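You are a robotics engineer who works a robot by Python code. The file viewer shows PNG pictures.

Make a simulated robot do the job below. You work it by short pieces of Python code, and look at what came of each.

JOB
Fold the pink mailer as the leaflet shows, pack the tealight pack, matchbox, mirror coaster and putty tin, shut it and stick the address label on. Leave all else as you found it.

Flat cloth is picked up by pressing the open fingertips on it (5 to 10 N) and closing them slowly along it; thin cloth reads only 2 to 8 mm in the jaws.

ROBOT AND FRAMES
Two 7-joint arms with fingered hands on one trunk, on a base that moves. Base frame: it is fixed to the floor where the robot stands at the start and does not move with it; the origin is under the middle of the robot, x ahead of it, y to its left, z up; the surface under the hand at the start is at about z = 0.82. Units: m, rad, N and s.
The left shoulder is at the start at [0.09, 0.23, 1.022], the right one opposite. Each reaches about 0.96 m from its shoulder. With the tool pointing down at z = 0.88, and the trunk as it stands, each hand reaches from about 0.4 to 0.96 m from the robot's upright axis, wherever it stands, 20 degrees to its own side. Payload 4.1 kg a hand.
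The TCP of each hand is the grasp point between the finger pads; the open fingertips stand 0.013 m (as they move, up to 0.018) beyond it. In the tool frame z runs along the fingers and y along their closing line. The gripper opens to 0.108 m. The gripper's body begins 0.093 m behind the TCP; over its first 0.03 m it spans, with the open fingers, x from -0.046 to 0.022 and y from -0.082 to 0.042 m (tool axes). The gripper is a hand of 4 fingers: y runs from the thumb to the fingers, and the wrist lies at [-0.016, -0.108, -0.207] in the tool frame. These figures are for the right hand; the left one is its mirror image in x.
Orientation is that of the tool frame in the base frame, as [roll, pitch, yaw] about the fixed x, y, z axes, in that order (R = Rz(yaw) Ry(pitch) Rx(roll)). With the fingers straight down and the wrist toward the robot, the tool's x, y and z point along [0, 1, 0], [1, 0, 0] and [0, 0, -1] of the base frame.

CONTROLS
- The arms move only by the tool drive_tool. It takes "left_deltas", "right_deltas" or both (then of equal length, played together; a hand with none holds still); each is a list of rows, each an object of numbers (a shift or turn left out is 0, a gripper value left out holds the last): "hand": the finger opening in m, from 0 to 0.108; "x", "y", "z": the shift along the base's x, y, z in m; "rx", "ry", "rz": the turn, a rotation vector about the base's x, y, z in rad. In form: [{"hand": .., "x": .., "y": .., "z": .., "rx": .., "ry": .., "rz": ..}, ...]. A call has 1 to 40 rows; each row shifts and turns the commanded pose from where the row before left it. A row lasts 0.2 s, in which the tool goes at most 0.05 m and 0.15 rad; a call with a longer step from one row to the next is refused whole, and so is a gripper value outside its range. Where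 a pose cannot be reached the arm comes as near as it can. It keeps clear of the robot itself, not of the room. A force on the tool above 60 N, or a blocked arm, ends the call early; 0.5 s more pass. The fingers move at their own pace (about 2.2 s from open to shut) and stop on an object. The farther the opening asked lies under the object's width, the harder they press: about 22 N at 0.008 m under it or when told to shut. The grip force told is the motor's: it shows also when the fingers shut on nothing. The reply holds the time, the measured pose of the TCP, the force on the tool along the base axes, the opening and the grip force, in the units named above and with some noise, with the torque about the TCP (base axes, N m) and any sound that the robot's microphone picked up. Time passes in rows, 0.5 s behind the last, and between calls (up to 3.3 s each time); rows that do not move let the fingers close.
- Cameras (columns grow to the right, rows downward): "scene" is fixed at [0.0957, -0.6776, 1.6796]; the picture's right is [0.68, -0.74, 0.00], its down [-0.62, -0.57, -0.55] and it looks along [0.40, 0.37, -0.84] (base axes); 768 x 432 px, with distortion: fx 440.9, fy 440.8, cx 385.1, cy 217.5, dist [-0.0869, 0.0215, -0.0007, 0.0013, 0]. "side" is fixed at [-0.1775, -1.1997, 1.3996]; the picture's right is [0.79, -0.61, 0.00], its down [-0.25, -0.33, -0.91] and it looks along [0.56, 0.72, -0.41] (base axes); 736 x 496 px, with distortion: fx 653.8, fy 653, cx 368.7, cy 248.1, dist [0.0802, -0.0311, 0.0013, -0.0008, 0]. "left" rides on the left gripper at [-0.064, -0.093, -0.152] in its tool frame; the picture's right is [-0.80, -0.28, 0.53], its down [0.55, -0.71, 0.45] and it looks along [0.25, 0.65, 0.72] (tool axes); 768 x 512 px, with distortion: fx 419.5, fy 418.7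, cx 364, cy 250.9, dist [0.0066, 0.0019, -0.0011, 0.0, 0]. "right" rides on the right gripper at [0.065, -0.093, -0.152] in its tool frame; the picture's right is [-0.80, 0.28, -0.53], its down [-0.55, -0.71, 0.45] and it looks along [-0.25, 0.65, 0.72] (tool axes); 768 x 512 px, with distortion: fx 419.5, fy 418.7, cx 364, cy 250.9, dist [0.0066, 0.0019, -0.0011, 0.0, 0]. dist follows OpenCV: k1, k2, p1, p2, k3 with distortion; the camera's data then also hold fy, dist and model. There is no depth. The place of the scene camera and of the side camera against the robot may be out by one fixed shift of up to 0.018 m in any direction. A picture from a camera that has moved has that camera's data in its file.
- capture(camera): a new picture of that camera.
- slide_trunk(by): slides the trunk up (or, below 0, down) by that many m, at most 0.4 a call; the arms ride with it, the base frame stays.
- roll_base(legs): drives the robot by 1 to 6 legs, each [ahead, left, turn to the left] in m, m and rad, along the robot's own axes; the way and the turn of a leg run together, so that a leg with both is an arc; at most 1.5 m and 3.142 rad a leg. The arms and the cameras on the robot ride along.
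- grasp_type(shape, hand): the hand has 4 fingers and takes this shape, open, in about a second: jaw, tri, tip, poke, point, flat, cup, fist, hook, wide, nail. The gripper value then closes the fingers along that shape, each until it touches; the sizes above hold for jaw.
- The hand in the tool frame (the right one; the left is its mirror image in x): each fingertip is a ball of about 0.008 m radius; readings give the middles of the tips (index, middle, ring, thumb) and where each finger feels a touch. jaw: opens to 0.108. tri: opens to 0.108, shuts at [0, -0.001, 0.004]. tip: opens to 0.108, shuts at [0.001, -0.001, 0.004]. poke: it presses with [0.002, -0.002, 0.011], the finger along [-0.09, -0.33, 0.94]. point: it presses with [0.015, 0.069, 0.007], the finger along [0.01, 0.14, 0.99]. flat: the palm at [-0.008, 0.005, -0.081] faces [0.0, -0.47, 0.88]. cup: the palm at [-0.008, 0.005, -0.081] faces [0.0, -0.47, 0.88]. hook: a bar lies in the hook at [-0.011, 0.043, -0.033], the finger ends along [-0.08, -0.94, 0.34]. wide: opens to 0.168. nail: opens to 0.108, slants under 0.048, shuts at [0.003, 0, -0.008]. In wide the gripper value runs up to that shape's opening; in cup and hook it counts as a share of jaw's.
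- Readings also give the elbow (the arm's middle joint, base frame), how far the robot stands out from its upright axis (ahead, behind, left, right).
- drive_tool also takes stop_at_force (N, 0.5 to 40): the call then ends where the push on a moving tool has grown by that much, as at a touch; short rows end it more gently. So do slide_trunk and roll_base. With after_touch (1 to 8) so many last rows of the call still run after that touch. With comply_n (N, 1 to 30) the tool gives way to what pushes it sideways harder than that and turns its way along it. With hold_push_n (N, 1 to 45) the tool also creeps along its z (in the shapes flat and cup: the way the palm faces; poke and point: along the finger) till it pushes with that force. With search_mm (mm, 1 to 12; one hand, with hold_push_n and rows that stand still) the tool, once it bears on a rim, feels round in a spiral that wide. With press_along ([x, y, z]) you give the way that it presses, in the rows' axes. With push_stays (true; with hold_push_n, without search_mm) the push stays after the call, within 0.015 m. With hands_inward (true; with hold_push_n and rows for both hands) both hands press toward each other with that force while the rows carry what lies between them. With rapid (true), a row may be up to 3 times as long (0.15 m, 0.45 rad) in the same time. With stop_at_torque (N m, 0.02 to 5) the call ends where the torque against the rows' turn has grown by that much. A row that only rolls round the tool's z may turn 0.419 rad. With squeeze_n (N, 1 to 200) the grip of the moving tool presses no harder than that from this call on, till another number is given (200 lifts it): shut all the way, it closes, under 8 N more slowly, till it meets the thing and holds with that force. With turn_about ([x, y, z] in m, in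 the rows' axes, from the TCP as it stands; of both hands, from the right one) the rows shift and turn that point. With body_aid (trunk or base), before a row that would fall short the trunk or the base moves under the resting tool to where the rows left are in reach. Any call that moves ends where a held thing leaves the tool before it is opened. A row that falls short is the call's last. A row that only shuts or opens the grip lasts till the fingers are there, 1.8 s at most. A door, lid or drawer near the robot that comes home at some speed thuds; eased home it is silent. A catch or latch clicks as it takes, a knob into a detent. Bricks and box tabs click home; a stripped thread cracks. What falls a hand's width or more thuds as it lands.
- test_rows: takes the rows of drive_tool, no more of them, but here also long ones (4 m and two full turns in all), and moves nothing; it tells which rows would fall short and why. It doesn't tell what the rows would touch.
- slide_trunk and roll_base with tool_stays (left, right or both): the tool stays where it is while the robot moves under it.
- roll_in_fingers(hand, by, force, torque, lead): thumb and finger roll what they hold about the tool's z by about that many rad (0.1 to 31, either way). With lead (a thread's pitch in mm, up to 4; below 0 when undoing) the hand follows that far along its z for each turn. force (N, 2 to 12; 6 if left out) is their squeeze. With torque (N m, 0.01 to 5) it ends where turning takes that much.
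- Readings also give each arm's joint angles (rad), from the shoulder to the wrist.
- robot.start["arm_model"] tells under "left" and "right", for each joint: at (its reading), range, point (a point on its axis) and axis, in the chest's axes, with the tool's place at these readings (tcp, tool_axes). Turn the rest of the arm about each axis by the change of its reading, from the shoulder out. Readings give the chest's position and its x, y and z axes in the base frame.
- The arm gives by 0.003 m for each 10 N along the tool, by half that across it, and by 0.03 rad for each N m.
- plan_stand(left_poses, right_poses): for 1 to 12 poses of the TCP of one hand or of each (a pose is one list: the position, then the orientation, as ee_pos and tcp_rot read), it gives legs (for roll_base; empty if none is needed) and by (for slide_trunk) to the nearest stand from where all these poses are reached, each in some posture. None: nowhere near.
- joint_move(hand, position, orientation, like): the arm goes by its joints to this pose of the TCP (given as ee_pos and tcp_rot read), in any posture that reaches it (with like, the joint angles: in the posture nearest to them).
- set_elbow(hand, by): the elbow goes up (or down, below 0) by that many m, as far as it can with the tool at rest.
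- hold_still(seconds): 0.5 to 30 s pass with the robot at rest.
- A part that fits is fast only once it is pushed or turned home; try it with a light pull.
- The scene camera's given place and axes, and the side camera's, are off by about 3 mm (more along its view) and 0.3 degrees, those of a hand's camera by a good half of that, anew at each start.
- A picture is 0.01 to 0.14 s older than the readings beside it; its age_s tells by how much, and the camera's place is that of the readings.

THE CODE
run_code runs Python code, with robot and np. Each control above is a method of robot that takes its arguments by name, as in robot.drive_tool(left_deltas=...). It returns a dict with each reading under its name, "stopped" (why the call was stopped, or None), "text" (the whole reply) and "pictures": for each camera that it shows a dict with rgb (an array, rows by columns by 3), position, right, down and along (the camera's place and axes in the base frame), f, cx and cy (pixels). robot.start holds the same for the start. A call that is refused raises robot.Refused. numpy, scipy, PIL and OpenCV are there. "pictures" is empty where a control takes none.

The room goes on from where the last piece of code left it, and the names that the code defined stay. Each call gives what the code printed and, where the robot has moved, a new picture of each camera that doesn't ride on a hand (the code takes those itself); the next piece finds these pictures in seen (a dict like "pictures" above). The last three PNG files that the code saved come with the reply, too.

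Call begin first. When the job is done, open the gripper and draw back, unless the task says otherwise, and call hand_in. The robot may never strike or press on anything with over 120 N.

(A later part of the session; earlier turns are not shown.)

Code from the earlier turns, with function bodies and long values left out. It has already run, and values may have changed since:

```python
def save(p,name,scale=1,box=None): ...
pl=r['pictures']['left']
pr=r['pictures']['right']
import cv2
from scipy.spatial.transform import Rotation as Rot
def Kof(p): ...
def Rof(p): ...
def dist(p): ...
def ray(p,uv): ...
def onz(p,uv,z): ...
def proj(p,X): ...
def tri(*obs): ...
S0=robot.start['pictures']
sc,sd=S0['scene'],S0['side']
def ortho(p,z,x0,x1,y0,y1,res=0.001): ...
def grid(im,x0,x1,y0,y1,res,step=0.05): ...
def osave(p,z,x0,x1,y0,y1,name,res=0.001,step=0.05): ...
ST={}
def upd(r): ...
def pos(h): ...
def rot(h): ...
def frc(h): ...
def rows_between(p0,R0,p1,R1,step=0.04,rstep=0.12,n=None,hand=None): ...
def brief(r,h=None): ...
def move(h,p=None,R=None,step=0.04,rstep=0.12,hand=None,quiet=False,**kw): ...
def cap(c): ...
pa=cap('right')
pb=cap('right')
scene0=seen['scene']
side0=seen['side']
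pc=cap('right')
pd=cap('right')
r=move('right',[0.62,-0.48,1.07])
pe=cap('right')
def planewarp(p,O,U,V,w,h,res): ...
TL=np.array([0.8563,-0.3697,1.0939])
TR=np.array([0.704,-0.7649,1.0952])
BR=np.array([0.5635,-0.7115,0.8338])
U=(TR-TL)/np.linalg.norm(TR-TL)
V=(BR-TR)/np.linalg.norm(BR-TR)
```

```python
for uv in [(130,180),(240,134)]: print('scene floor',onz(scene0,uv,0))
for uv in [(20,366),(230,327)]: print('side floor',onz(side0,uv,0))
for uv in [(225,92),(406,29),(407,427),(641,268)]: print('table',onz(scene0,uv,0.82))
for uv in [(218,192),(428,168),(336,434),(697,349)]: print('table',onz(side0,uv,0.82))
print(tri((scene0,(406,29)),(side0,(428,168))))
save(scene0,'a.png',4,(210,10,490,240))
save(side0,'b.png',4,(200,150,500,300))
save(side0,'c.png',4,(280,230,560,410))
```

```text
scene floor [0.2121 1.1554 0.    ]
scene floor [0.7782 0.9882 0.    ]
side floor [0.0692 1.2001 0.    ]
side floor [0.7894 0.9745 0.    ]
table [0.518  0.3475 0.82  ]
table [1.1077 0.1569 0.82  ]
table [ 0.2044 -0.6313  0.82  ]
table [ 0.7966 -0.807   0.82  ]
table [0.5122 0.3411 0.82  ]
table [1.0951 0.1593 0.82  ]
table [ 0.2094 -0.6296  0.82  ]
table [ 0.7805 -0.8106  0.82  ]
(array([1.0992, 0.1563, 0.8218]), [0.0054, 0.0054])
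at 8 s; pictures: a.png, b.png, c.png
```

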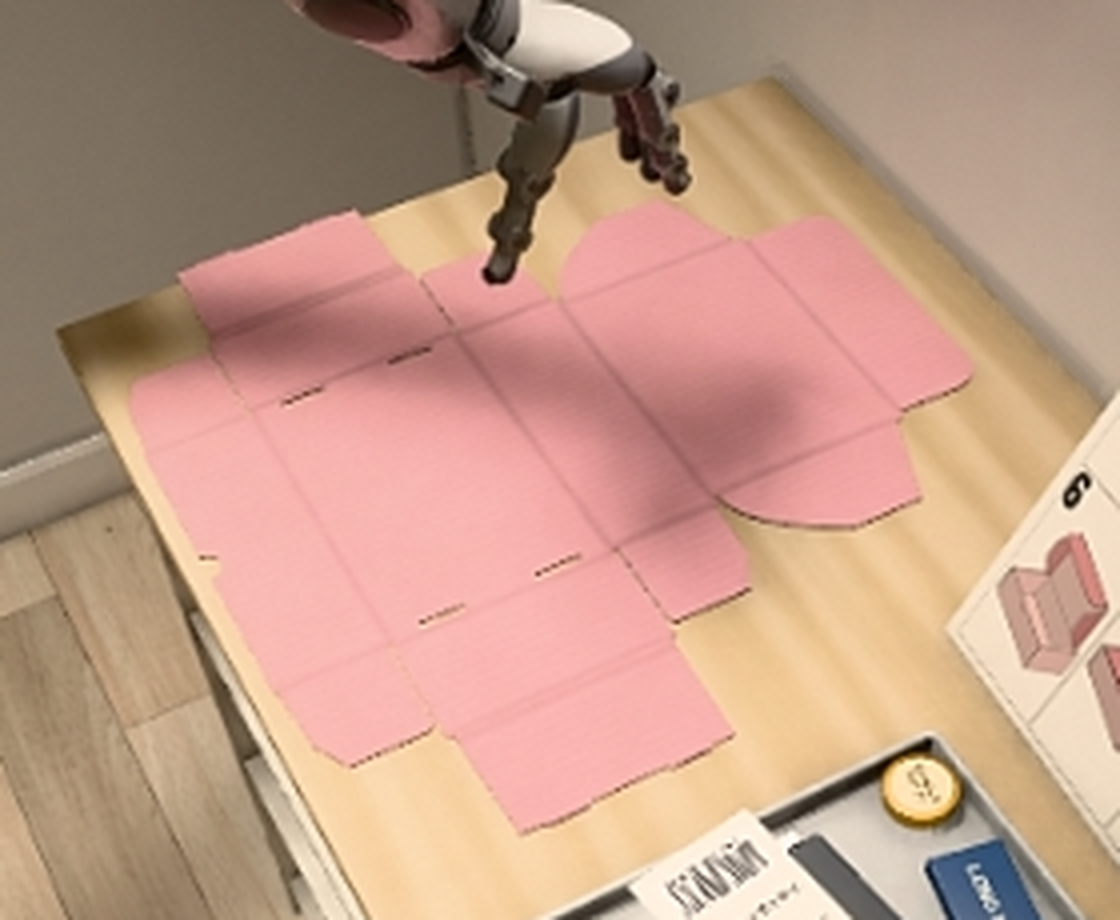

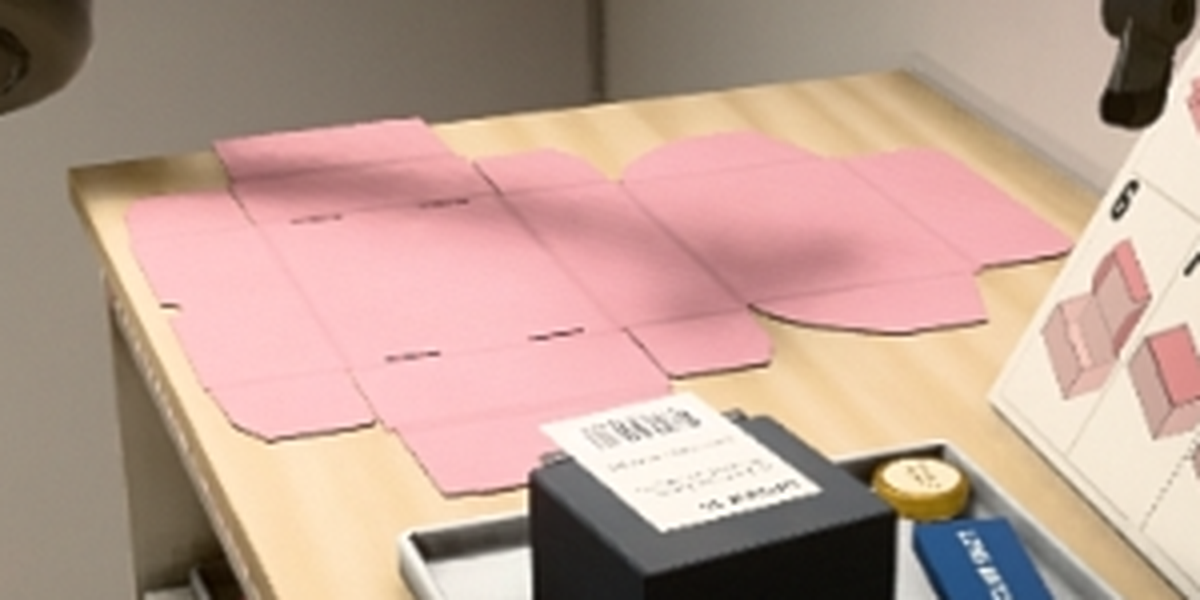

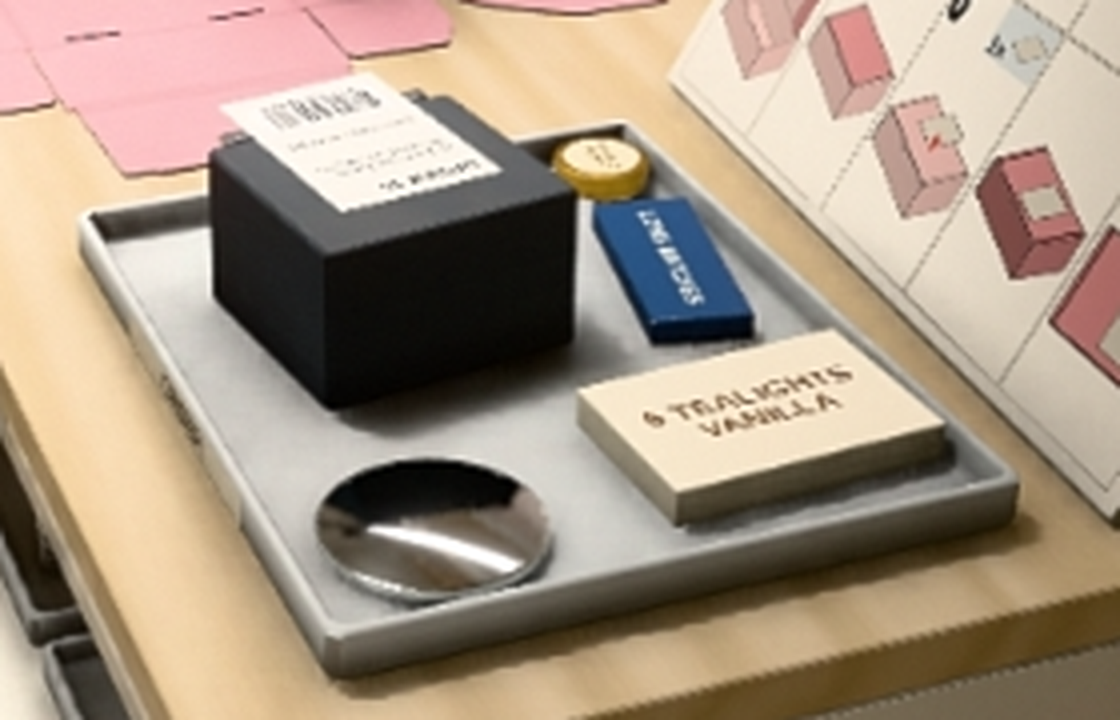

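```python
TH=-np.radians(17.76)
RW=Rot.from_euler('z',TH)   # work frame -> base
def W2B(p): return RW.apply(p)
def B2W(p): return RW.inv().apply(p)
def wpos(h): return B2W(pos(h))
def wrot(h): return RW.inv()*rot(h)
def wfrc(h): return B2W(frc(h))
r=move('right',[0.50,-0.35,1.13])
r=move('left',[0.55,0.25,1.13])
def base_to(u,v,th=0.0,**kw):
    x,y,hd=ST['robot x, y, heading']
    t=W2B([u,v,0])[:2]-[x,y]
    c,s=np.cos(hd),np.sin(hd)
    legs=[[float(c*t[0]+s*t[1]),float(-s*t[0]+c*t[1]),0.0]]
    dth=float(TH+th-hd)
    if abs(dth)>0.01: legs.append([0,0,dth])
    r=upd(robot.roll_base(legs=legs,**kw))
    x,y,hd=ST['robot x, y, heading']
    print('base',B2W([x,y,0]),hd-TH,r['stopped'])
    return r
r=base_to(-0.06,0.22)
print(r['text'])
```

```text
right pos [ 0.5651 -0.4187  1.096 ] rot [-3.141 -0.007  1.581] F [-0.5  0.2 -0.1] w 0.1075 gf 0.0
left pos [0.5494 0.2506 1.1304] rot [-3.139 -0.001  1.569] F [ 0.  -0.4 -0.2] w 0.1074 gf 0.0
base [-0.0566  0.2128  0.    ] 0.007970475154192969 None
time_s: 15.5
left_ee_pos: [0.6109, 0.2956, 1.1297]
left_tcp_rot: [-3.141, -0.002, 1.267]
left_contact_force: [0.0, 0.3, 0.0]
left_wrist_torque: [0.03, 0.0, 0.04]
left_grip_width: 0.1074
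left_finger_force: 0.2
left_shape: jaw
left_fingertips: [[-0.009, 0.0615, 0.0041], [0.0101, 0.062, 0.0042], [0.0278, 0.0621, 0.0001], [0.0068, -0.0611, 0.0021]]
left_joint angles: [1.895, 1.382, -1.091, 1.689, -1.51, 1.632, -2.377]
left_elbow: [0.4326, 0.6346, 1.1936]
right_ee_pos: [0.4251, -0.3449, 1.0962]
right_tcp_rot: [-3.14, -0.003, 1.275]
right_contact_force: [-0.4, -0.3, 0.1]
right_wrist_torque: [0.0, -0.01, -0.01]
right_grip_width: 0.1075
right_finger_force: 0.0
right_shape: jaw
right_fingertips: [[0.0093, 0.061, 0.0042], [-0.0103, 0.062, 0.0049], [-0.0284, 0.062, -0.0001], [-0.0067, -0.0611, 0.0021]]
right_joint angles: [-0.077, 2.56, -0.077, 1.564, -0.485, 0.817, 3.004]
right_elbow: [-0.0088, -0.2439, 1.3093]
trunk travel left (down, up): [-0.5, 0.44]
robot x, y, heading: [0.011, 0.2199, -0.302]
stands out: [0.647, 0.289, 0.59, 0.545]
chest position: [0.0148, 0.2217, 0.994]
chest axes: [[0.9541, -0.2993, -0.0032], [0.2993, 0.9542, -0.0003], [0.0031, -0.0007, 1.0]]
at 15 s; pictures: scene, side
```

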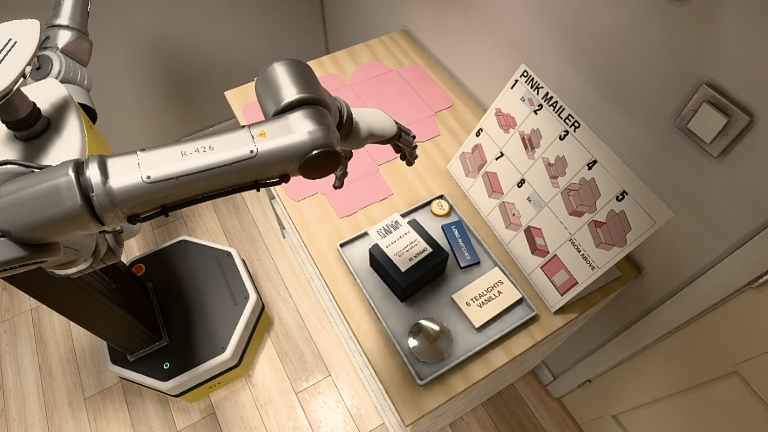

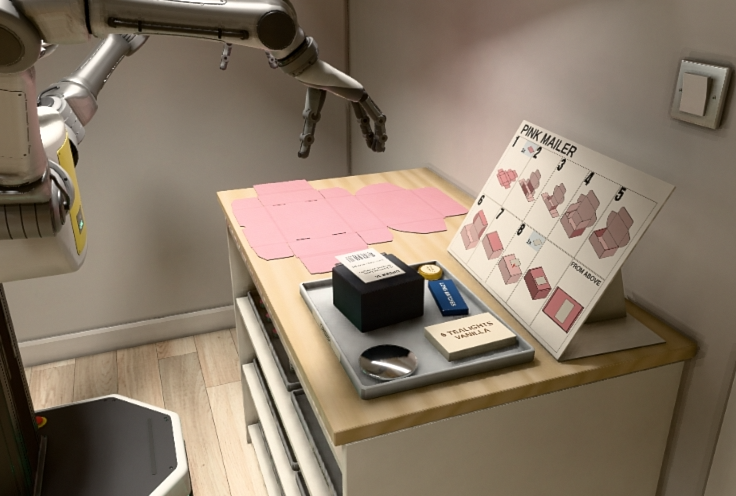

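```python
AM=robot.start['arm_model']
from scipy.optimize import least_squares
def rodr(a,t):
    K=np.array([[0,-a[2],a[1]],[a[2],0,-a[0]],[-a[1],a[0],0]]);return np.eye(3)+np.sin(t)*K+(1-np.cos(t))*K@K
_AM={h:dict(at=np.array(AM[h]['at']),pt=np.array(AM[h]['point']),ax=np.array(AM[h]['axis'])/np.linalg.norm(AM[h]['axis'],axis=1)[:,None],tcp=np.array(AM[h]['tcp']),R=Rot.from_matrix(np.array(AM[h]['tool_axes']).T).as_matrix(),rg=np.array(AM[h]['range'])) for h in('left','right')}
def fk_chest(h,q,full=False):
    m=_AM[h];R=np.eye(3);t=np.zeros(3);pts=[];axs=[]
    for i in range(7):
        pts.append(R@m['pt'][i]+t);axs.append(R@m['ax'][i])
        Ri=rodr(m['ax'][i],q[i]-m['at'][i]);ti=m['pt'][i]-Ri@m['pt'][i]
        t=R@ti+t;R=R@Ri
    p=R@m['tcp']+t;Rt=R@m['R']
    return (p,Rt,np.array(pts),np.array(axs)) if full else (p,Rt)
def chestW():
    return B2W(ST['chest position']),RW.inv().as_matrix()@np.array(ST['chest axes']).T
def fkW(h,q,ch=None):
    c,Rc=ch or chestW();p,R,pts,axs=fk_chest(h,q,True)
    return c+Rc@p,Rc@R,c+pts@Rc.T
def Q(h): return np.array(ST[h+'_joint angles'])
for h in('left','right'):
    p,R,pts=fkW(h,Q(h));print(p,wpos(h),(Rot.from_matrix(R)*wrot(h).inv()).magnitude());print(pts)
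def ik(h,p,R,q0,ch=None,w0=0.002,margin=0.03,iters=60):
    c,Rc=ch or chestW();pc=Rc.T@(np.array(p)-c);Rt=Rc.T@(R.as_matrix() if hasattr(R,'as_matrix') else R)
    rg=_AM[h]['rg'];lo,hi=rg[:,0]+margin,rg[:,1]-margin
    q=np.clip(np.array(q0,float),lo,hi)
    for it in range(iters):
        pp,RR,pts,axs=fk_chest(h,q,True)
        e=np.r_[pc-pp,0.3*Rot.from_matrix(Rt@RR.T).as_rotvec()]
        if np.linalg.norm(e)<2e-4:break
        J=np.vstack([np.cross(axs,pp-pts).T,0.3*axs.T])
        free=np.ones(7,bool)
        for k in range(3):
            Jf=J*free
            dq=Jf.T@np.linalg.solve(Jf@Jf.T+1e-4*np.eye(6),e)
            bad=((q<=lo+1e-6)&(dq<0))|((q>=hi-1e-6)&(dq>0))
            if not bad.any():break
            free&=~bad
        s=min(1,0.4/max(1e-9,np.abs(dq).max()))
        q=np.clip(q+s*dq,lo,hi)
    return q,float(np.linalg.norm(e))
def marg(h,q):
    rg=_AM[h]['rg'];return float(np.minimum(q-rg[:,0],rg[:,1]-q).min())
rng=np.random.default_rng(0)
def iks(h,p,R,n=30,ch=None):
    rg=_AM[h]['rg'];out=[]
    for i in range(n):
        q,e=ik(h,p,R,rng.uniform(rg[:,0],rg[:,1]),ch)
        if e<1e-3: out.append(q)
    out.sort(key=lambda q:-marg(h,q));return out
RD=Rot.from_matrix(np.array([[0,1,0],[1,0,0],[0,0,-1.]]).T)  # fingers down, wrist toward robot (work frame)
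def RZ(d): return Rot.from_euler('z',d,degrees=True)
def RX(d): return Rot.from_euler('x',d,degrees=True)
def RY(d): return Rot.from_euler('y',d,degrees=True)
for h,v in(('right',0.1),('left',0.4)):
  for yaw in(0,45,90):
    s=iks(h,[0.55,v,0.86],RZ(yaw if h=='right' else -yaw)*RD)
    print(h,yaw,len(s))
    for q in s[:3]: print('  ',q.round(2),round(marg(h,q),2),fkW(h,q)[2][3].round(2))
```

```text
[0.488  0.4708 1.1322] [0.4916 0.4679 1.1297] 0.0034192751748697296
[[0.0123 0.3837 0.9939]
 [0.0325 0.449  1.0211]
 [0.0831 0.5412 1.0673]
 [0.22   0.7376 1.192 ]
 [0.2933 0.6879 1.2576]
 [0.3795 0.4865 1.339 ]
 [0.4126 0.4867 1.2951]]
[ 0.5073 -0.1957  1.1001] [ 0.51   -0.1988  1.0962] 0.004418934413587992
[[ 0.0143  0.0523  0.9946]
 [ 0.013  -0.0213  0.9949]
 [ 0.019  -0.0842  1.0908]
 [ 0.0643 -0.2336  1.311 ]
 [ 0.1704 -0.2598  1.3257]
 [ 0.3988 -0.2142  1.3068]
 [ 0.4321 -0.2136  1.2629]]
right 0 8
   [ 1.39  0.98 -1.01  1.9  -2.05  1.52 -1.96] 0.49 [ 0.35 -0.23  1.04]
   [ 1.3   0.93 -0.87  1.9  -2.11  1.61 -2.01] 0.4 [ 0.35 -0.23  1.01]
   [ 1.41  1.01 -1.24  2.25  0.98 -1.51  1.56] 0.26 [ 0.34 -0.24  1.04]
right 45 13
   [ 1.11  1.   -0.81  2.15  1.25 -1.28  0.55] 0.36 [ 0.32 -0.27  0.96]
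   [ 2.04  1.14 -2.09  2.16  1.32 -0.44  0.82] 0.35 [ 0.29 -0.23  1.21]
   [ 2.21  1.05 -2.34  2.15  1.25 -0.26  0.95] 0.23 [ 0.28 -0.2   1.25]
right 90 17
   [ 1.65  1.08 -1.69  1.53 -0.69  0.94  2.02] 0.88 [ 0.33 -0.24  1.11]
   [ 1.49  1.06 -1.42  1.5  -0.88  1.06  2.13] 0.87 [ 0.34 -0.25  1.07]
   [ 1.7   1.08 -1.78  1.54 -0.62  0.91  1.97] 0.78 [ 0.33 -0.24  1.12]
left 0 11
   [ 1.55  1.18 -1.29  1.91 -1.93  1.26 -1.99] 0.6 [0.3  0.72 1.1 ]
   [ 1.4   1.14 -1.08  1.92 -1.98  1.38 -2.04] 0.6 [0.31 0.72 1.06]
   [ 1.3   1.11 -0.94  1.92 -2.02  1.46 -2.08] 0.55 [0.31 0.72 1.03]
left 45 11
   [ 1.    1.09 -0.69  2.14  1.33 -1.28  0.4 ] 0.38 [0.28 0.74 0.95]
   [ 1.49  1.3  -1.37  2.16  1.44 -0.84  0.49] 0.36 [0.26 0.75 1.09]
   [ 0.81  0.69 -0.26  2.12  1.14 -1.75  0.25] 0.26 [0.31 0.66 0.83]
left 90 15
   [ 1.48  1.16 -1.46  1.48 -0.8   1.1   1.99] 0.9 [0.31 0.72 1.07]
   [ 1.46  1.15 -1.44  1.48 -0.82  1.12  2.  ] 0.89 [0.31 0.72 1.07]
   [ 1.4   1.14 -1.33  1.47 -0.88  1.16  2.04] 0.85 [0.31 0.72 1.05]
at 15 s; pictures: none, as the robot has not moved
```

```python
def wbrief(r=None,h=None):
    for hh in ([h] if h else ['left','right']):
        R=wrot(hh).as_matrix()
        print(hh[0].upper(),'p',wpos(hh).round(4),'y',R[:,1].round(2),'z',R[:,2].round(2),'F',wfrc(hh).round(1),'w',ST[hh+'_grip_width'],'gf',ST[hh+'_finger_force'],'q',Q(hh).round(2))
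    if r is not None:
        if r.get('stopped'): print('STOPPED',r['stopped'])
        for l in r['text'].split('\n'):
            if any(k in l.lower() for k in('sound','touch','short','click','heard','thud')): print('  >>',l)
def jmove(h,p,R,like=None):
    kw={} if like is None else dict(like=[float(x) for x in like])
    r=upd(robot.joint_move(hand=h,position=[float(x) for x in W2B(p)],orientation=[float(x) for x in (RW*R).as_euler('xyz')],**kw))
    wbrief(r,h);return r
def wmove(h,p=None,R=None,quiet=False,**kw):
    r=move(h,None if p is None else W2B(p),None if R is None else RW*R,quiet=True,**kw)
    if not quiet: wbrief(r,h)
    return r
def toW(p):
    q=dict(p)
    for k in('position','right','down','along'): q[k]=B2W(np.array(p[k],float))
    return q
def wcap(c): return toW(cap(c))
q,e=ik('right',[0.50,-0.03,1.15],RD,Q('left'));print(q,e)
r=jmove('right',[0.50,-0.03,1.15],RD,q)
print(r['text'])
```

```text
[ 1.9177  1.3566 -1.0922  1.6207 -1.513   1.6539 -2.4103] 1.177159921597633e-06
R p [ 0.4998 -0.0304  1.1497] y [ 1.    0.   -0.01] z [-0.01  0.   -1.  ] F [ 0.4 -0.4  0.7] w 0.1075 gf 0.1 q [ 1.89  1.34 -1.04  1.62 -1.53  1.69 -2.4 ]
time_s: 21.8
left_ee_pos: [0.6104, 0.2956, 1.13]
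left_tcp_rot: [-3.141, -0.002, 1.267]
left_contact_force: [-0.7, -0.4, -0.4]
left_wrist_torque: [-0.01, 0.03, 0.01]
left_grip_width: 0.1074
left_finger_force: 0.1
left_shape: jaw
left_fingertips: [[-0.009, 0.0615, 0.0041], [0.0101, 0.062, 0.0042], [0.0278, 0.0621, 0.0001], [0.0068, -0.0611, 0.0021]]
left_joint angles: [1.897, 1.384, -1.089, 1.689, -1.508, 1.634, -2.379]
left_elbow: [0.4324, 0.6293, 1.1906]
right_ee_pos: [0.4667, -0.1814, 1.1497]
right_tcp_rot: [-3.135, -0.003, 1.261]
right_contact_force: [0.3, -0.5, 0.7]
right_wrist_torque: [-0.01, 0.0, 0.0]
right_grip_width: 0.1075
right_finger_force: 0.1
right_shape: jaw
right_fingertips: [[0.0093, 0.061, 0.0042], [-0.0103, 0.062, 0.0049], [-0.0284, 0.062, -0.0001], [-0.0067, -0.0611, 0.0021]]
right_joint angles: [1.894, 1.344, -1.037, 1.62, -1.527, 1.691, -2.402]
right_elbow: [0.1347, -0.349, 1.1936]
trunk travel left (down, up): [-0.5, 0.44]
robot x, y, heading: [0.011, 0.2199, -0.302]
stands out: [0.637, 0.289, 0.589, 0.583]
chest position: [0.0141, 0.2205, 0.992]
chest axes: [[0.9544, -0.2984, -0.0035], [0.2984, 0.9544, 0.0002], [0.0033, -0.0012, 1.0]]
at 22 s; pictures: scene, side
```

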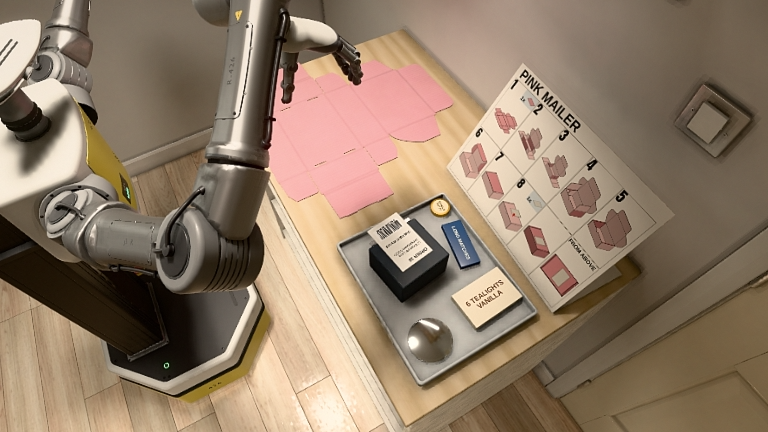

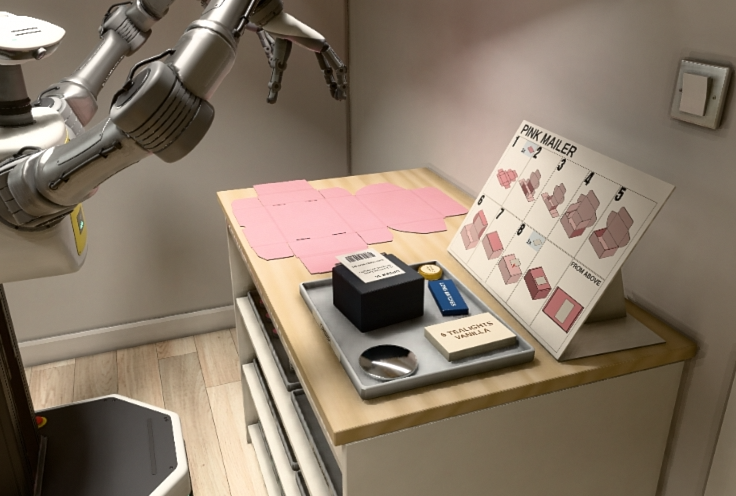

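```python
r=wmove('right',[0.50,0.03,1.05],RZ(20)*RD)
r=wmove('left',[0.50,0.47,1.05],RZ(-20)*RD)
p1=wcap('right');p2=wcap('left')
save(np.hstack([p2['rgb'],p1['rgb']]),'a.png')
osave(p1,0.822,0.35,1.0,-0.1,0.6,'b.png',res=0.0006)
osave(p2,0.822,0.35,1.0,-0.1,0.6,'c.png',res=0.0006)
```

```text
R p [0.498  0.0282 1.0523] y [0.94 0.34 0.  ] z [ 0.01 -0.   -1.  ] F [-0.4  0.1 -0.2] w 0.1075 gf 0.1 q [ 1.7   1.33 -1.03  1.83 -1.49  1.4  -2.54]
L p [0.501  0.4673 1.0488] y [ 0.94 -0.34 -0.01] z [-0.01  0.01 -1.  ] F [ 0.3 -0.1  0.1] w 0.1074 gf 0.0 q [ 1.65  1.46 -1.04  1.78 -1.42  1.35 -2.71]
at 25 s; pictures: scene, side, a.png, b.png, c.png
```

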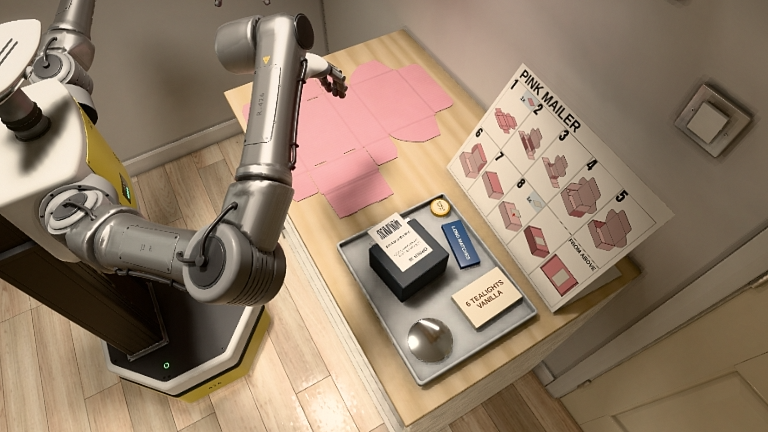

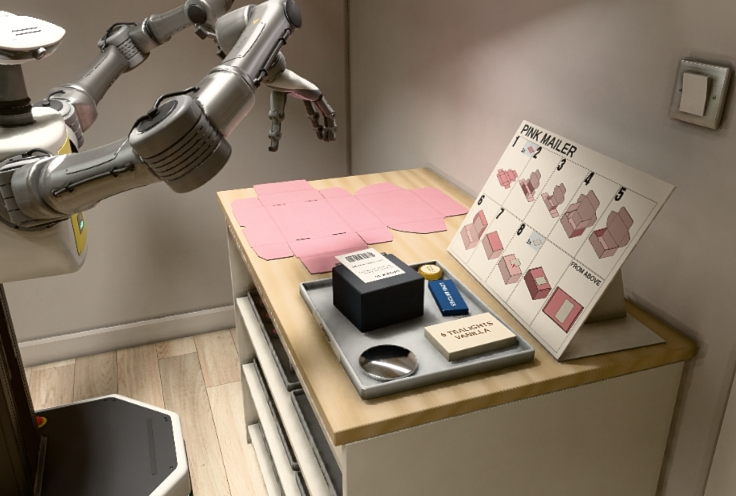

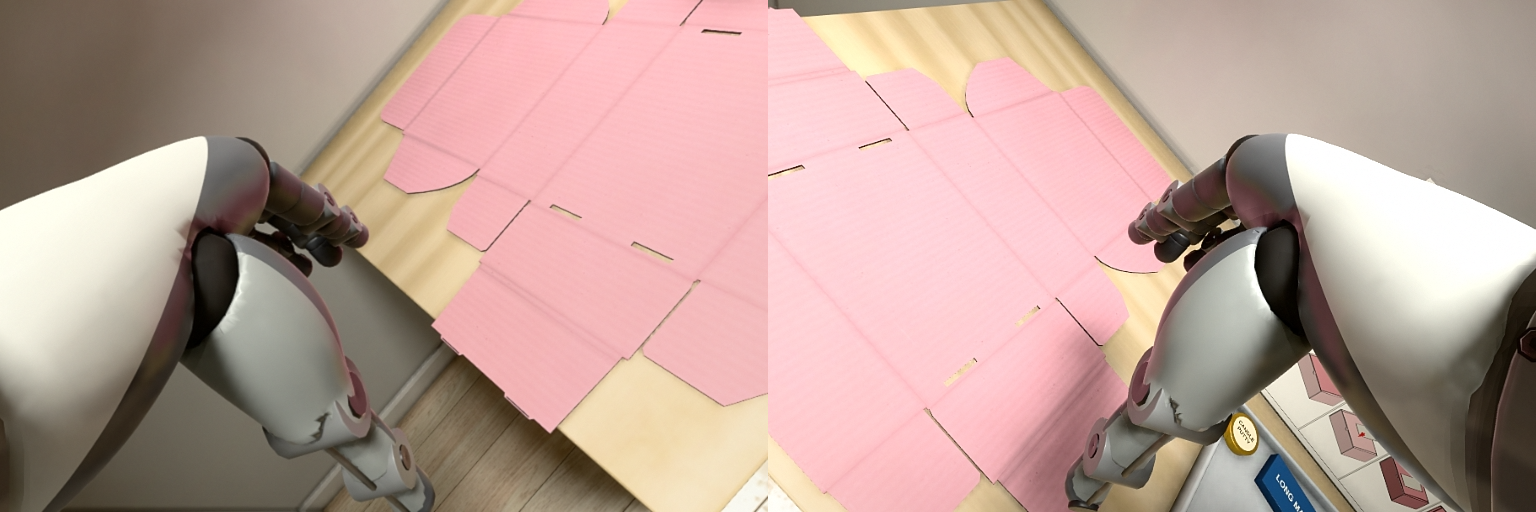

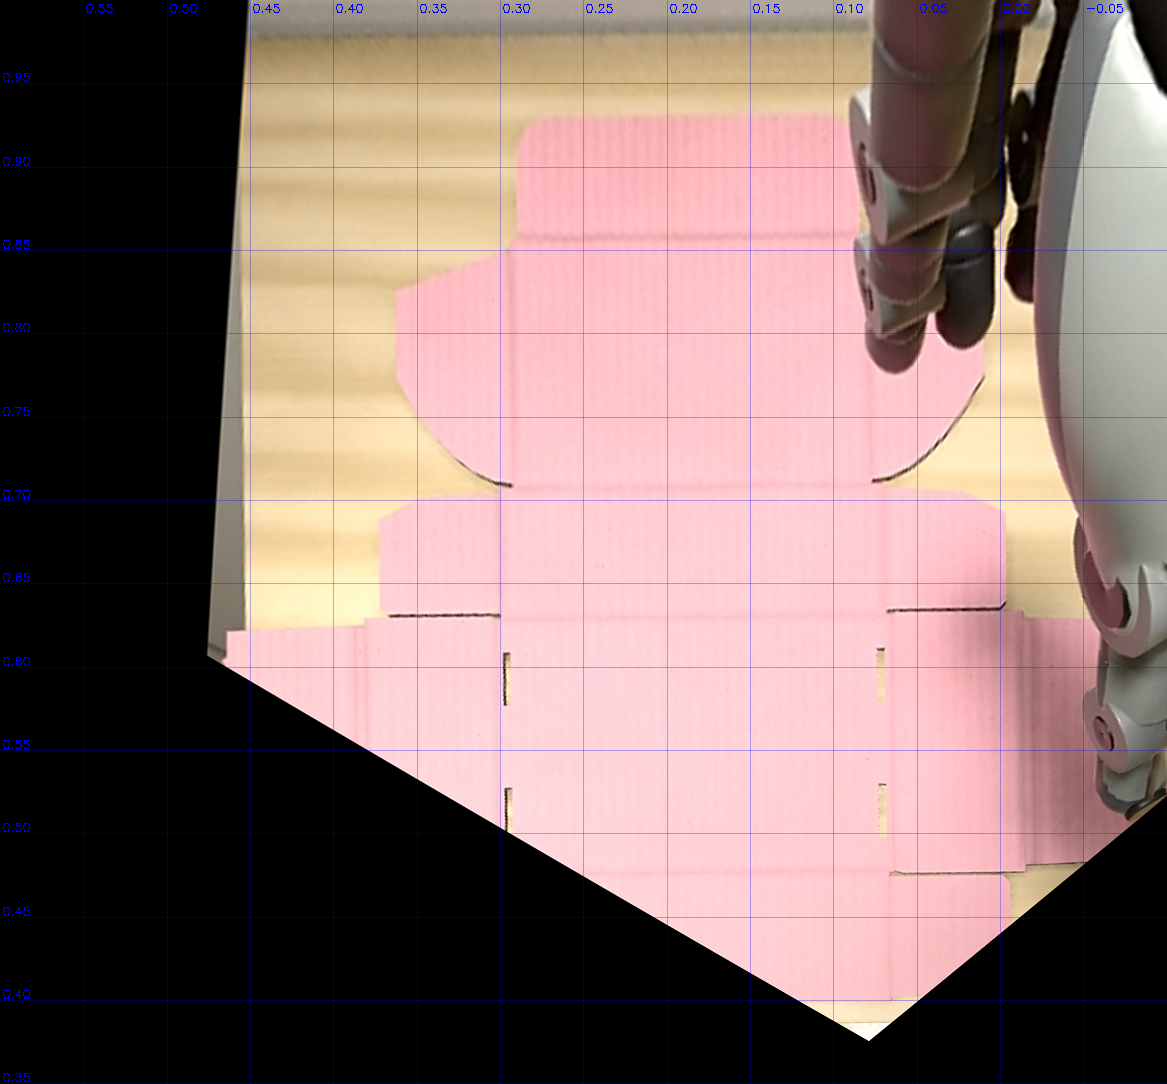

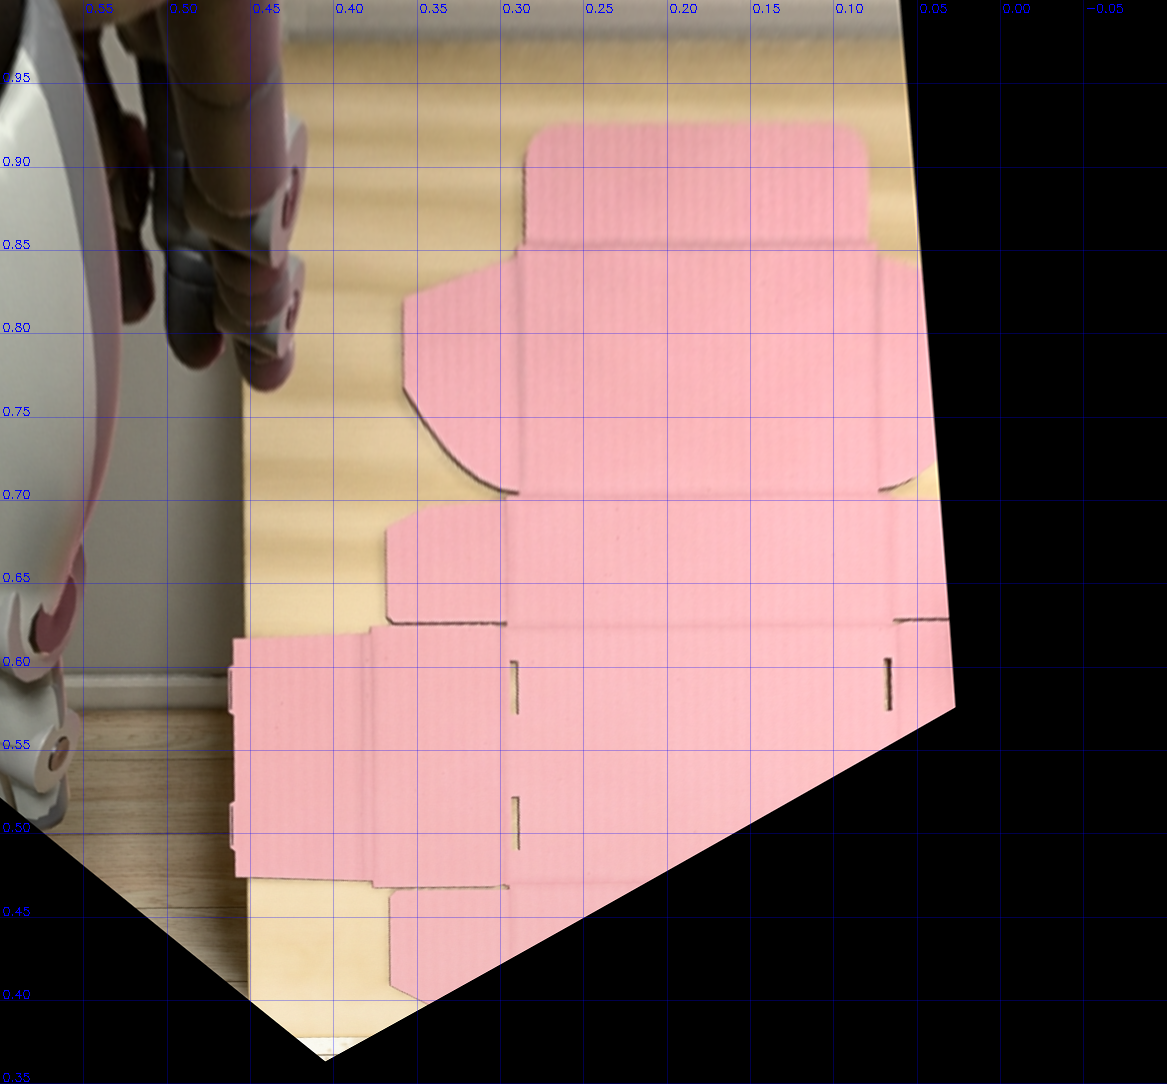

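```python
import time
def wcap(c):
    p=toW(cap(c))
    if c in('left','right'): p['tp']=wpos(c);p['tR']=wrot(c).as_matrix();p['cam']=c
    return p
CAL=[]
def both():
    a=wcap('left');b=wcap('right');CAL.extend([a,b]);return a,b
def wmove2(pl,Rl,pr,Rr,step=0.04,rstep=0.12,hl=None,hr=None,quiet=False,**kw):
    a=(pos('left'),rot('left'),pos('left') if pl is None else W2B(pl),rot('left') if Rl is None else RW*Rl)
    b=(pos('right'),rot('right'),pos('right') if pr is None else W2B(pr),rot('right') if Rr is None else RW*Rr)
    n=max(len(rows_between(*a,step,rstep)),len(rows_between(*b,step,rstep)))
    L=rows_between(*a,n=n,hand=hl);Rr_=rows_between(*b,n=n,hand=hr)
    while L:
        r=upd(robot.drive_tool(left_deltas=L[:40],right_deltas=Rr_[:40],**kw));L=L[40:];Rr_=Rr_[40:]
        if r['stopped']:break
    if not quiet:wbrief(r)
    return r
both()
wmove2([0.48,0.40,0.98],RZ(0)*RD,[0.48,-0.04,0.98],RZ(0)*RD);both()
wmove2([0.45,0.42,1.05],RY(20)*RD,[0.45,-0.05,1.05],RY(20)*RD);both()
wmove2([0.60,0.42,1.05],RZ(-45)*RY(15)*RD,[0.60,-0.03,1.05],RZ(45)*RY(15)*RD);both()
save(np.vstack([np.hstack([CAL[i]['rgb'],CAL[i+1]['rgb']]) for i in(2,4,6)]),'a.png')
osave(toW(pl),0.822,0.35,1.0,-0.1,0.6,'b.png',res=0.001)
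```

```text
L p [0.4807 0.4013 0.9807] y [ 1.   -0.    0.01] z [ 0.01 -0.   -1.  ] F [0.3 0.1 0.6] w 0.1074 gf 0.0 q [ 1.73  1.31 -1.16  2.02 -1.69  1.45 -2.01]
R p [ 0.4814 -0.0375  0.979 ] y [1. 0. 0.] z [ 0.  0. -1.] F [-0.1  0.9 -0.6] w 0.1075 gf 0.1 q [ 1.6   1.49 -1.08  2.02 -1.66  1.4  -2.18]
L p [0.451  0.4205 1.049 ] y [ 0.94  0.   -0.35] z [-0.35 -0.   -0.94] F [ 0.4  0.5 -0.2] w 0.1077 gf 0.2 q [ 1.81  1.26 -1.15  1.72 -1.35  1.73 -2.24]
R p [ 0.4499 -0.0515  1.0486] y [ 0.94 -0.   -0.34] z [-0.34  0.   -0.94] F [-0.4  0.5  0.7] w 0.1075 gf 0.0 q [ 1.73  1.4  -1.1   1.73 -1.36  1.74 -2.37]
L p [0.5549 0.4199 1.0485] y [ 0.81 -0.51 -0.28] z [-0.24  0.14 -0.96] F [-0.8  0.3 -1. ] w 0.1077 gf 0.0 q [ 1.59  1.04 -0.86  1.35 -1.49  1.74 -3.  ]
R p [ 0.5455 -0.0359  1.0505] y [ 0.84  0.46 -0.29] z [-0.26 -0.14 -0.96] F [0.  0.  0.3] w 0.1075 gf 0.0 q [ 1.5   1.11 -0.72  1.38 -1.55  1.83 -3.  ]
  >> right hand out of reach, approached as far as the arm can: row 5 (row 5: joint 7 at its end (1 is at the shoulder); short by 0.011 m and 0.052 rad)
at 29 s; pictures: scene, side, a.png, b.png
```

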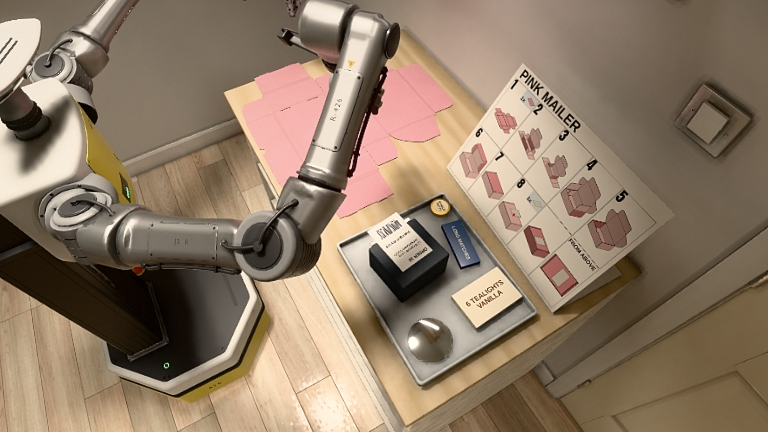

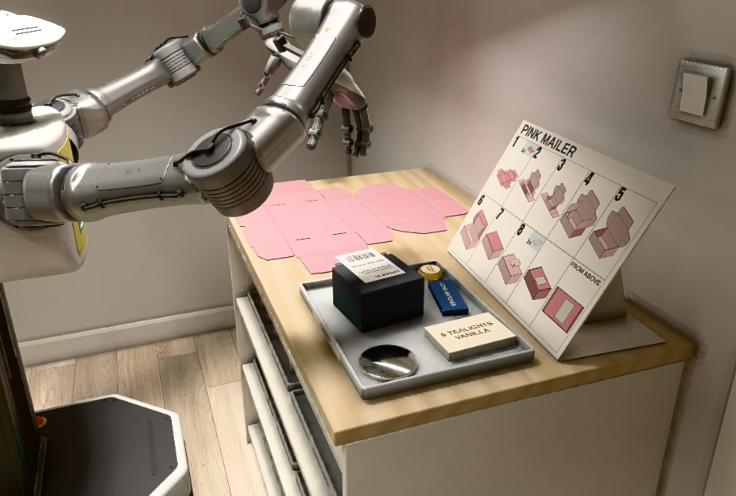

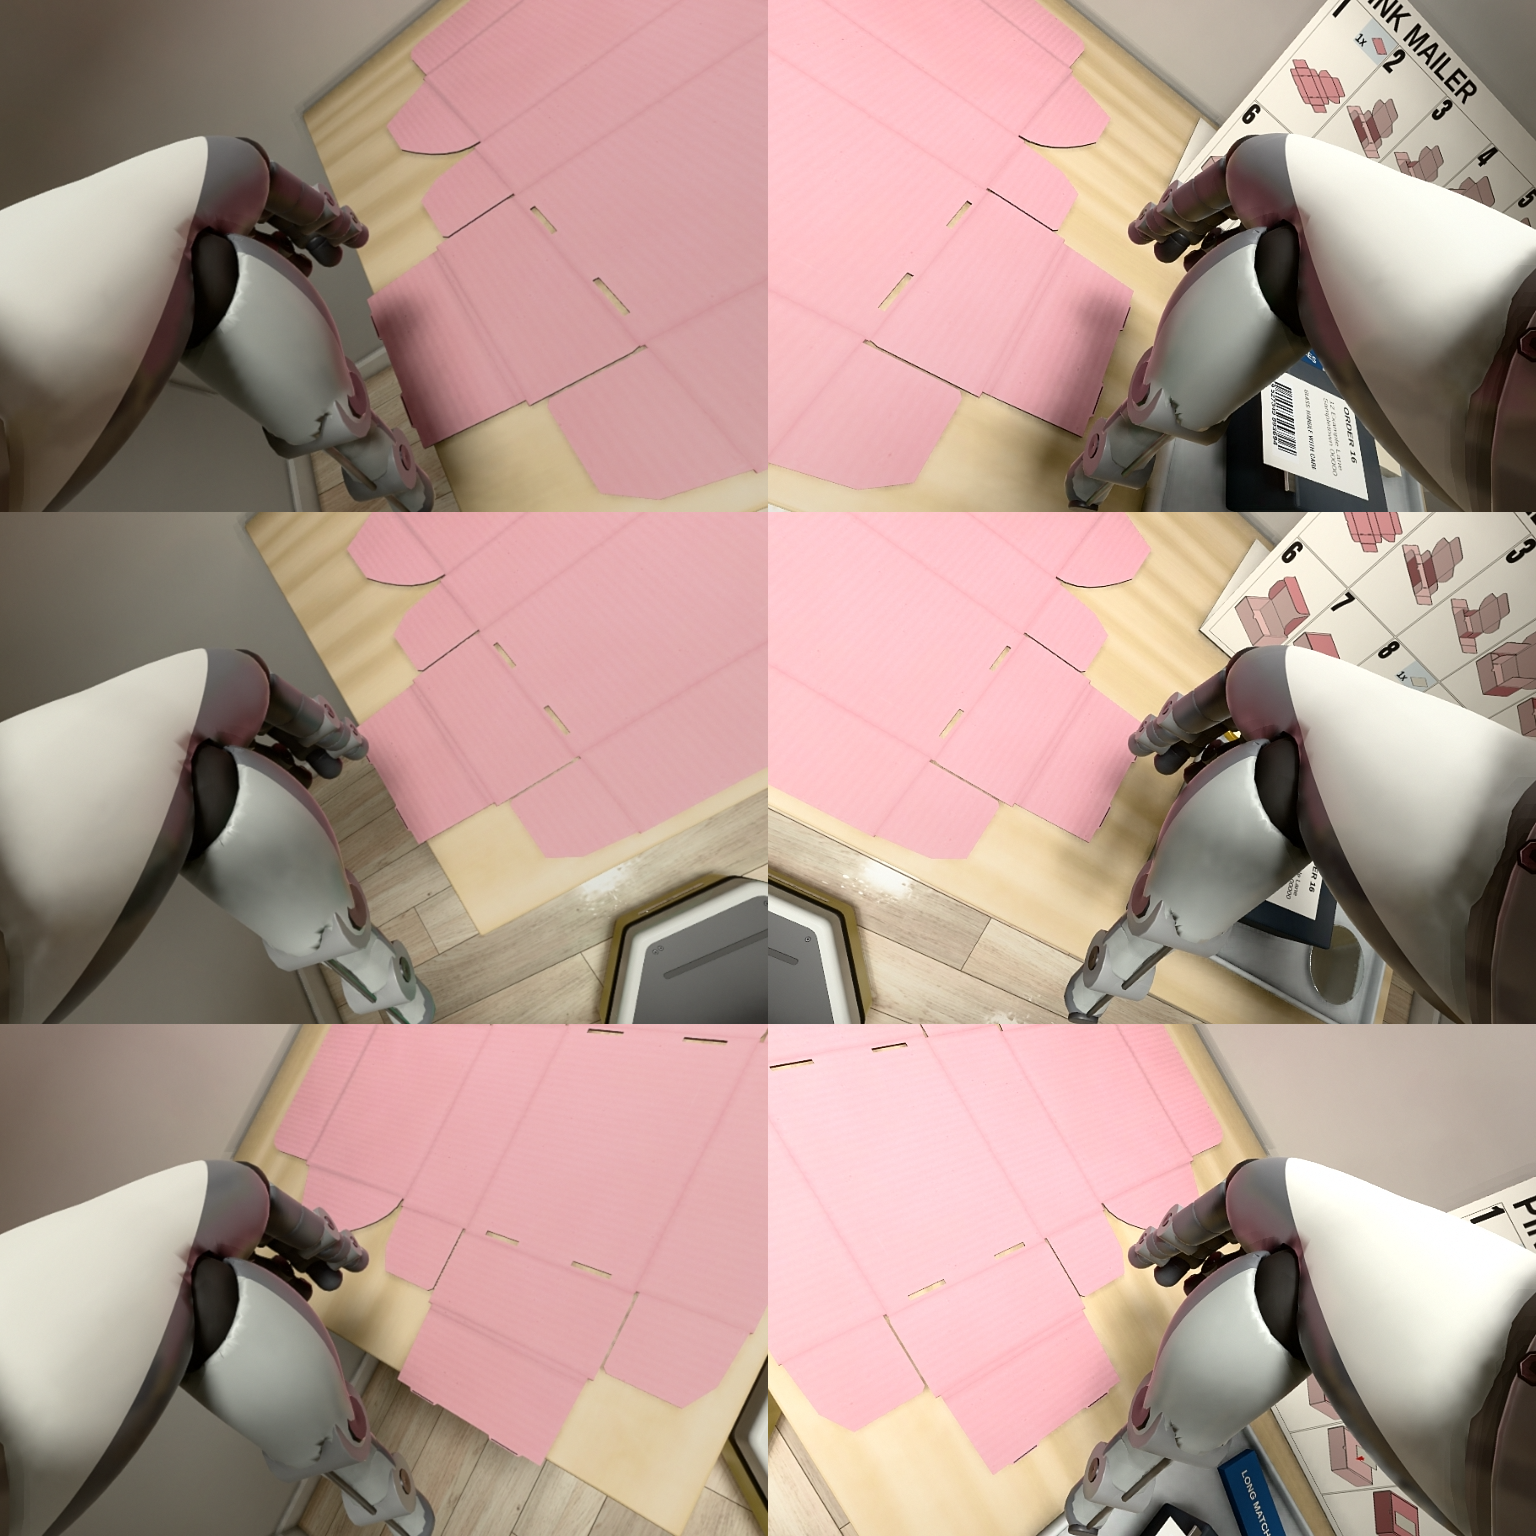

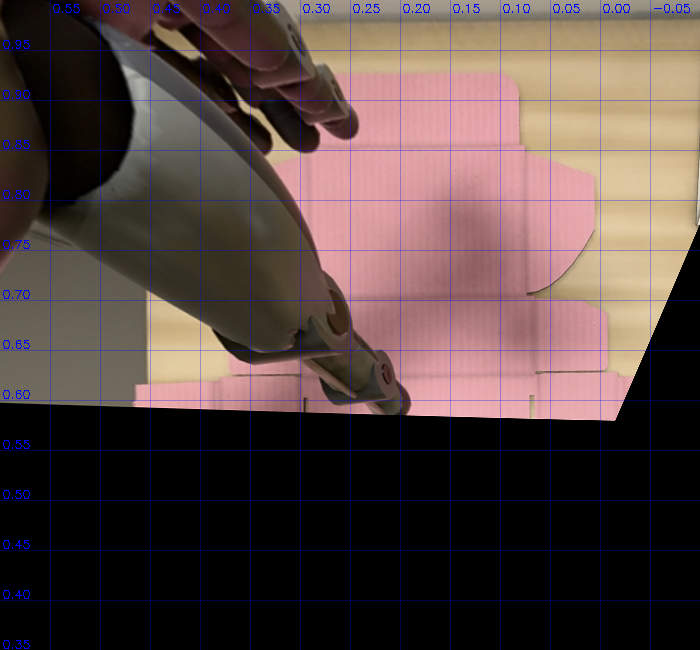

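```python
def pinkness(im):
    f=im.astype('f4')+1
    return np.clip(((f[...,2]-f[...,1])/f.sum(2)+0.035)/0.04,0,1)*np.clip((f.sum(2)-150)/200,0,1)
FE=[(0.59,0.294),(0.509,0.293),(0.593,0.069),(0.512,0.069),(0.824,0.361),(0.826,0.006),(0.853,0.288),(0.855,0.078),(0.92,0.28),(0.92,0.088),(0.705,0.30),(0.707,0.065),(0.69,0.365),(0.692,0.0),(0.625,0.372),(0.63,-0.008),(0.468,0.372),(0.473,-0.008),(0.40,0.36),(0.405,0.0),(0.476,0.46),(0.482,-0.097)]
res=0.0004
def patch(p,c,hw,z=0.822): return ortho(p,z,c[0]-hw,c[0]+hw-1e-6,c[1]-hw,c[1]+hw-1e-6,res)
def visible(p,c):
    uv=proj(p,[[c[0]+a,c[1]+b,0.822] for a in(-.025,.025) for b in(-.025,.025)])
    if (uv[:,0]<0).any() or (uv[:,0]>767).any() or (uv[:,1]<0).any() or (uv[:,1]>511).any(): return False
    x=uv[:,0] if p['cam']=='left' else 728-uv[:,0]
    return bool(((x>372+np.maximum(0,uv[:,1]-380)*0.55)|(uv[:,1]<130+np.maximum(0,x-250)*0.6)).all())
OBS=[];tiles=[]
for j,c in enumerate(FE):
    vs=[i for i,p in enumerate(CAL) if visible(p,c)]
    if len(vs)<2: print('skip',c,vs);continue
    ref=min(vs,key=lambda i:np.linalg.norm(CAL[i]['position']-[c[0],c[1],0.822]))
    T=pinkness(patch(CAL[ref],c,0.018))
    row=[]
    for i in vs:
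        I=pinkness(patch(CAL[i],c,0.030))
        m=cv2.matchTemplate(I,T,cv2.TM_CCOEFF_NORMED);_,mx,_,loc=cv2.minMaxLoc(m)
        du=-(loc[1]-30)*res;dv=-(loc[0]-30)*res
        if mx>0.8: OBS.append((i,j,proj(CAL[i],[c[0]+du,c[1]+dv,0.822])[0]))
        row.append((i,round(du*1e3,1),round(dv*1e3,1),round(mx,2)))
    print(c,row)
```

```text
(0.59, 0.294) [(0, 0.4, 0.8, 0.99), (1, 5.2, 4.4, 0.98), (2, 0.0, 0.0, 1.0), (4, -0.4, 0.8, 0.99), (6, 1.6, 0.8, 0.99)]
(0.509, 0.293) [(0, 0.0, 0.8, 0.99), (2, 0.0, 0.0, 1.0), (4, -0.4, 1.2, 0.98), (6, 1.6, 0.8, 0.98)]
(0.593, 0.069) [(0, -4.8, -2.0, 0.96), (1, 0.8, 1.6, 0.99), (3, 0.0, 0.0, 1.0), (5, -1.2, -2.4, 0.99), (7, -1.6, 0.0, 0.99)]
(0.512, 0.069) [(1, 0.8, 1.6, 0.99), (3, 0.0, 0.0, 1.0), (5, -0.8, -2.0, 0.99), (7, -1.2, 0.0, 0.99)]
(0.824, 0.361) [(0, 0.8, 0.4, 1.0), (1, 5.2, 4.8, 1.0), (2, 0.0, 0.0, 1.0), (4, -0.4, 0.4, 1.0)]
(0.826, 0.006) [(3, 0.0, 0.0, 1.0), (5, -2.4, -2.4, 1.0)]
(0.853, 0.288) [(0, -1.2, 0.0, 1.0), (1, 2.8, 4.0, 1.0), (2, -2.4, -0.4, 1.0), (6, 0.0, 0.0, 1.0)]
(0.855, 0.078) [(0, -2.4, -2.8, 1.0), (3, 2.8, 0.4, 1.0), (7, 0.0, 0.0, 1.0)]
(0.92, 0.28) [(0, -1.2, -0.4, 1.0), (1, 3.2, 4.4, 1.0), (2, -2.4, -0.4, 1.0), (6, 0.0, 0.0, 1.0)]
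(0.92, 0.088) [(0, -2.0, -3.2, 0.99), (3, 3.6, 0.8, 1.0), (7, 0.0, 0.0, 1.0)]
(0.705, 0.3) [(0, 0.4, 0.4, 1.0), (1, 5.2, 4.4, 1.0), (2, 0.0, 0.0, 1.0), (4, -0.8, 0.0, 0.99), (6, 1.6, 0.4, 0.99)]
(0.707, 0.065) [(0, -5.2, -1.6, 0.99), (1, 0.8, 1.2, 0.99), (3, 0.0, 0.0, 1.0), (5, -2.0, -2.0, 1.0)]
(0.69, 0.365) [(0, 0.4, 0.4, 1.0), (1, 5.2, 4.8, 1.0), (2, 0.0, 0.0, 1.0), (4, -0.4, 0.4, 1.0)]
(0.692, 0.0) [(3, 0.0, 0.0, 1.0), (5, -2.0, -2.0, 1.0)]
(0.625, 0.372) [(0, 0.4, 0.8, 0.99), (1, 5.2, 4.4, 0.99), (2, 0.0, 0.0, 1.0), (4, -0.4, 0.4, 0.99), (6, 1.2, 0.4, 0.99)]
(0.63, -0.008) [(3, 0.0, 0.0, 1.0), (5, -1.6, -1.6, 1.0), (7, -2.0, 0.4, 0.99)]
(0.468, 0.372) [(0, 0.4, 0.8, 1.0), (2, 0.0, 0.0, 1.0), (4, 0.0, 0.8, 0.99), (6, 1.2, 0.4, 0.99)]
(0.473, -0.008) [(3, 0.0, 0.0, 1.0), (5, -0.8, -1.6, 0.99), (7, -1.2, 0.8, 1.0)]
(0.4, 0.36) [(4, 0.0, 0.0, 1.0), (6, 1.2, -0.4, 1.0)]
(0.405, 0.0) [(5, 0.0, 0.0, 1.0), (7, -0.4, 2.0, 1.0)]
(0.476, 0.46) [(0, 0.0, 0.0, 1.0), (4, 0.0, 0.0, 1.0), (6, 0.8, 0.0, 1.0)]
(0.482, -0.097) [(5, 0.8, -2.0, 1.0), (7, 0.0, 0.0, 1.0)]
at 29 s; pictures: none, as the robot has not moved
```

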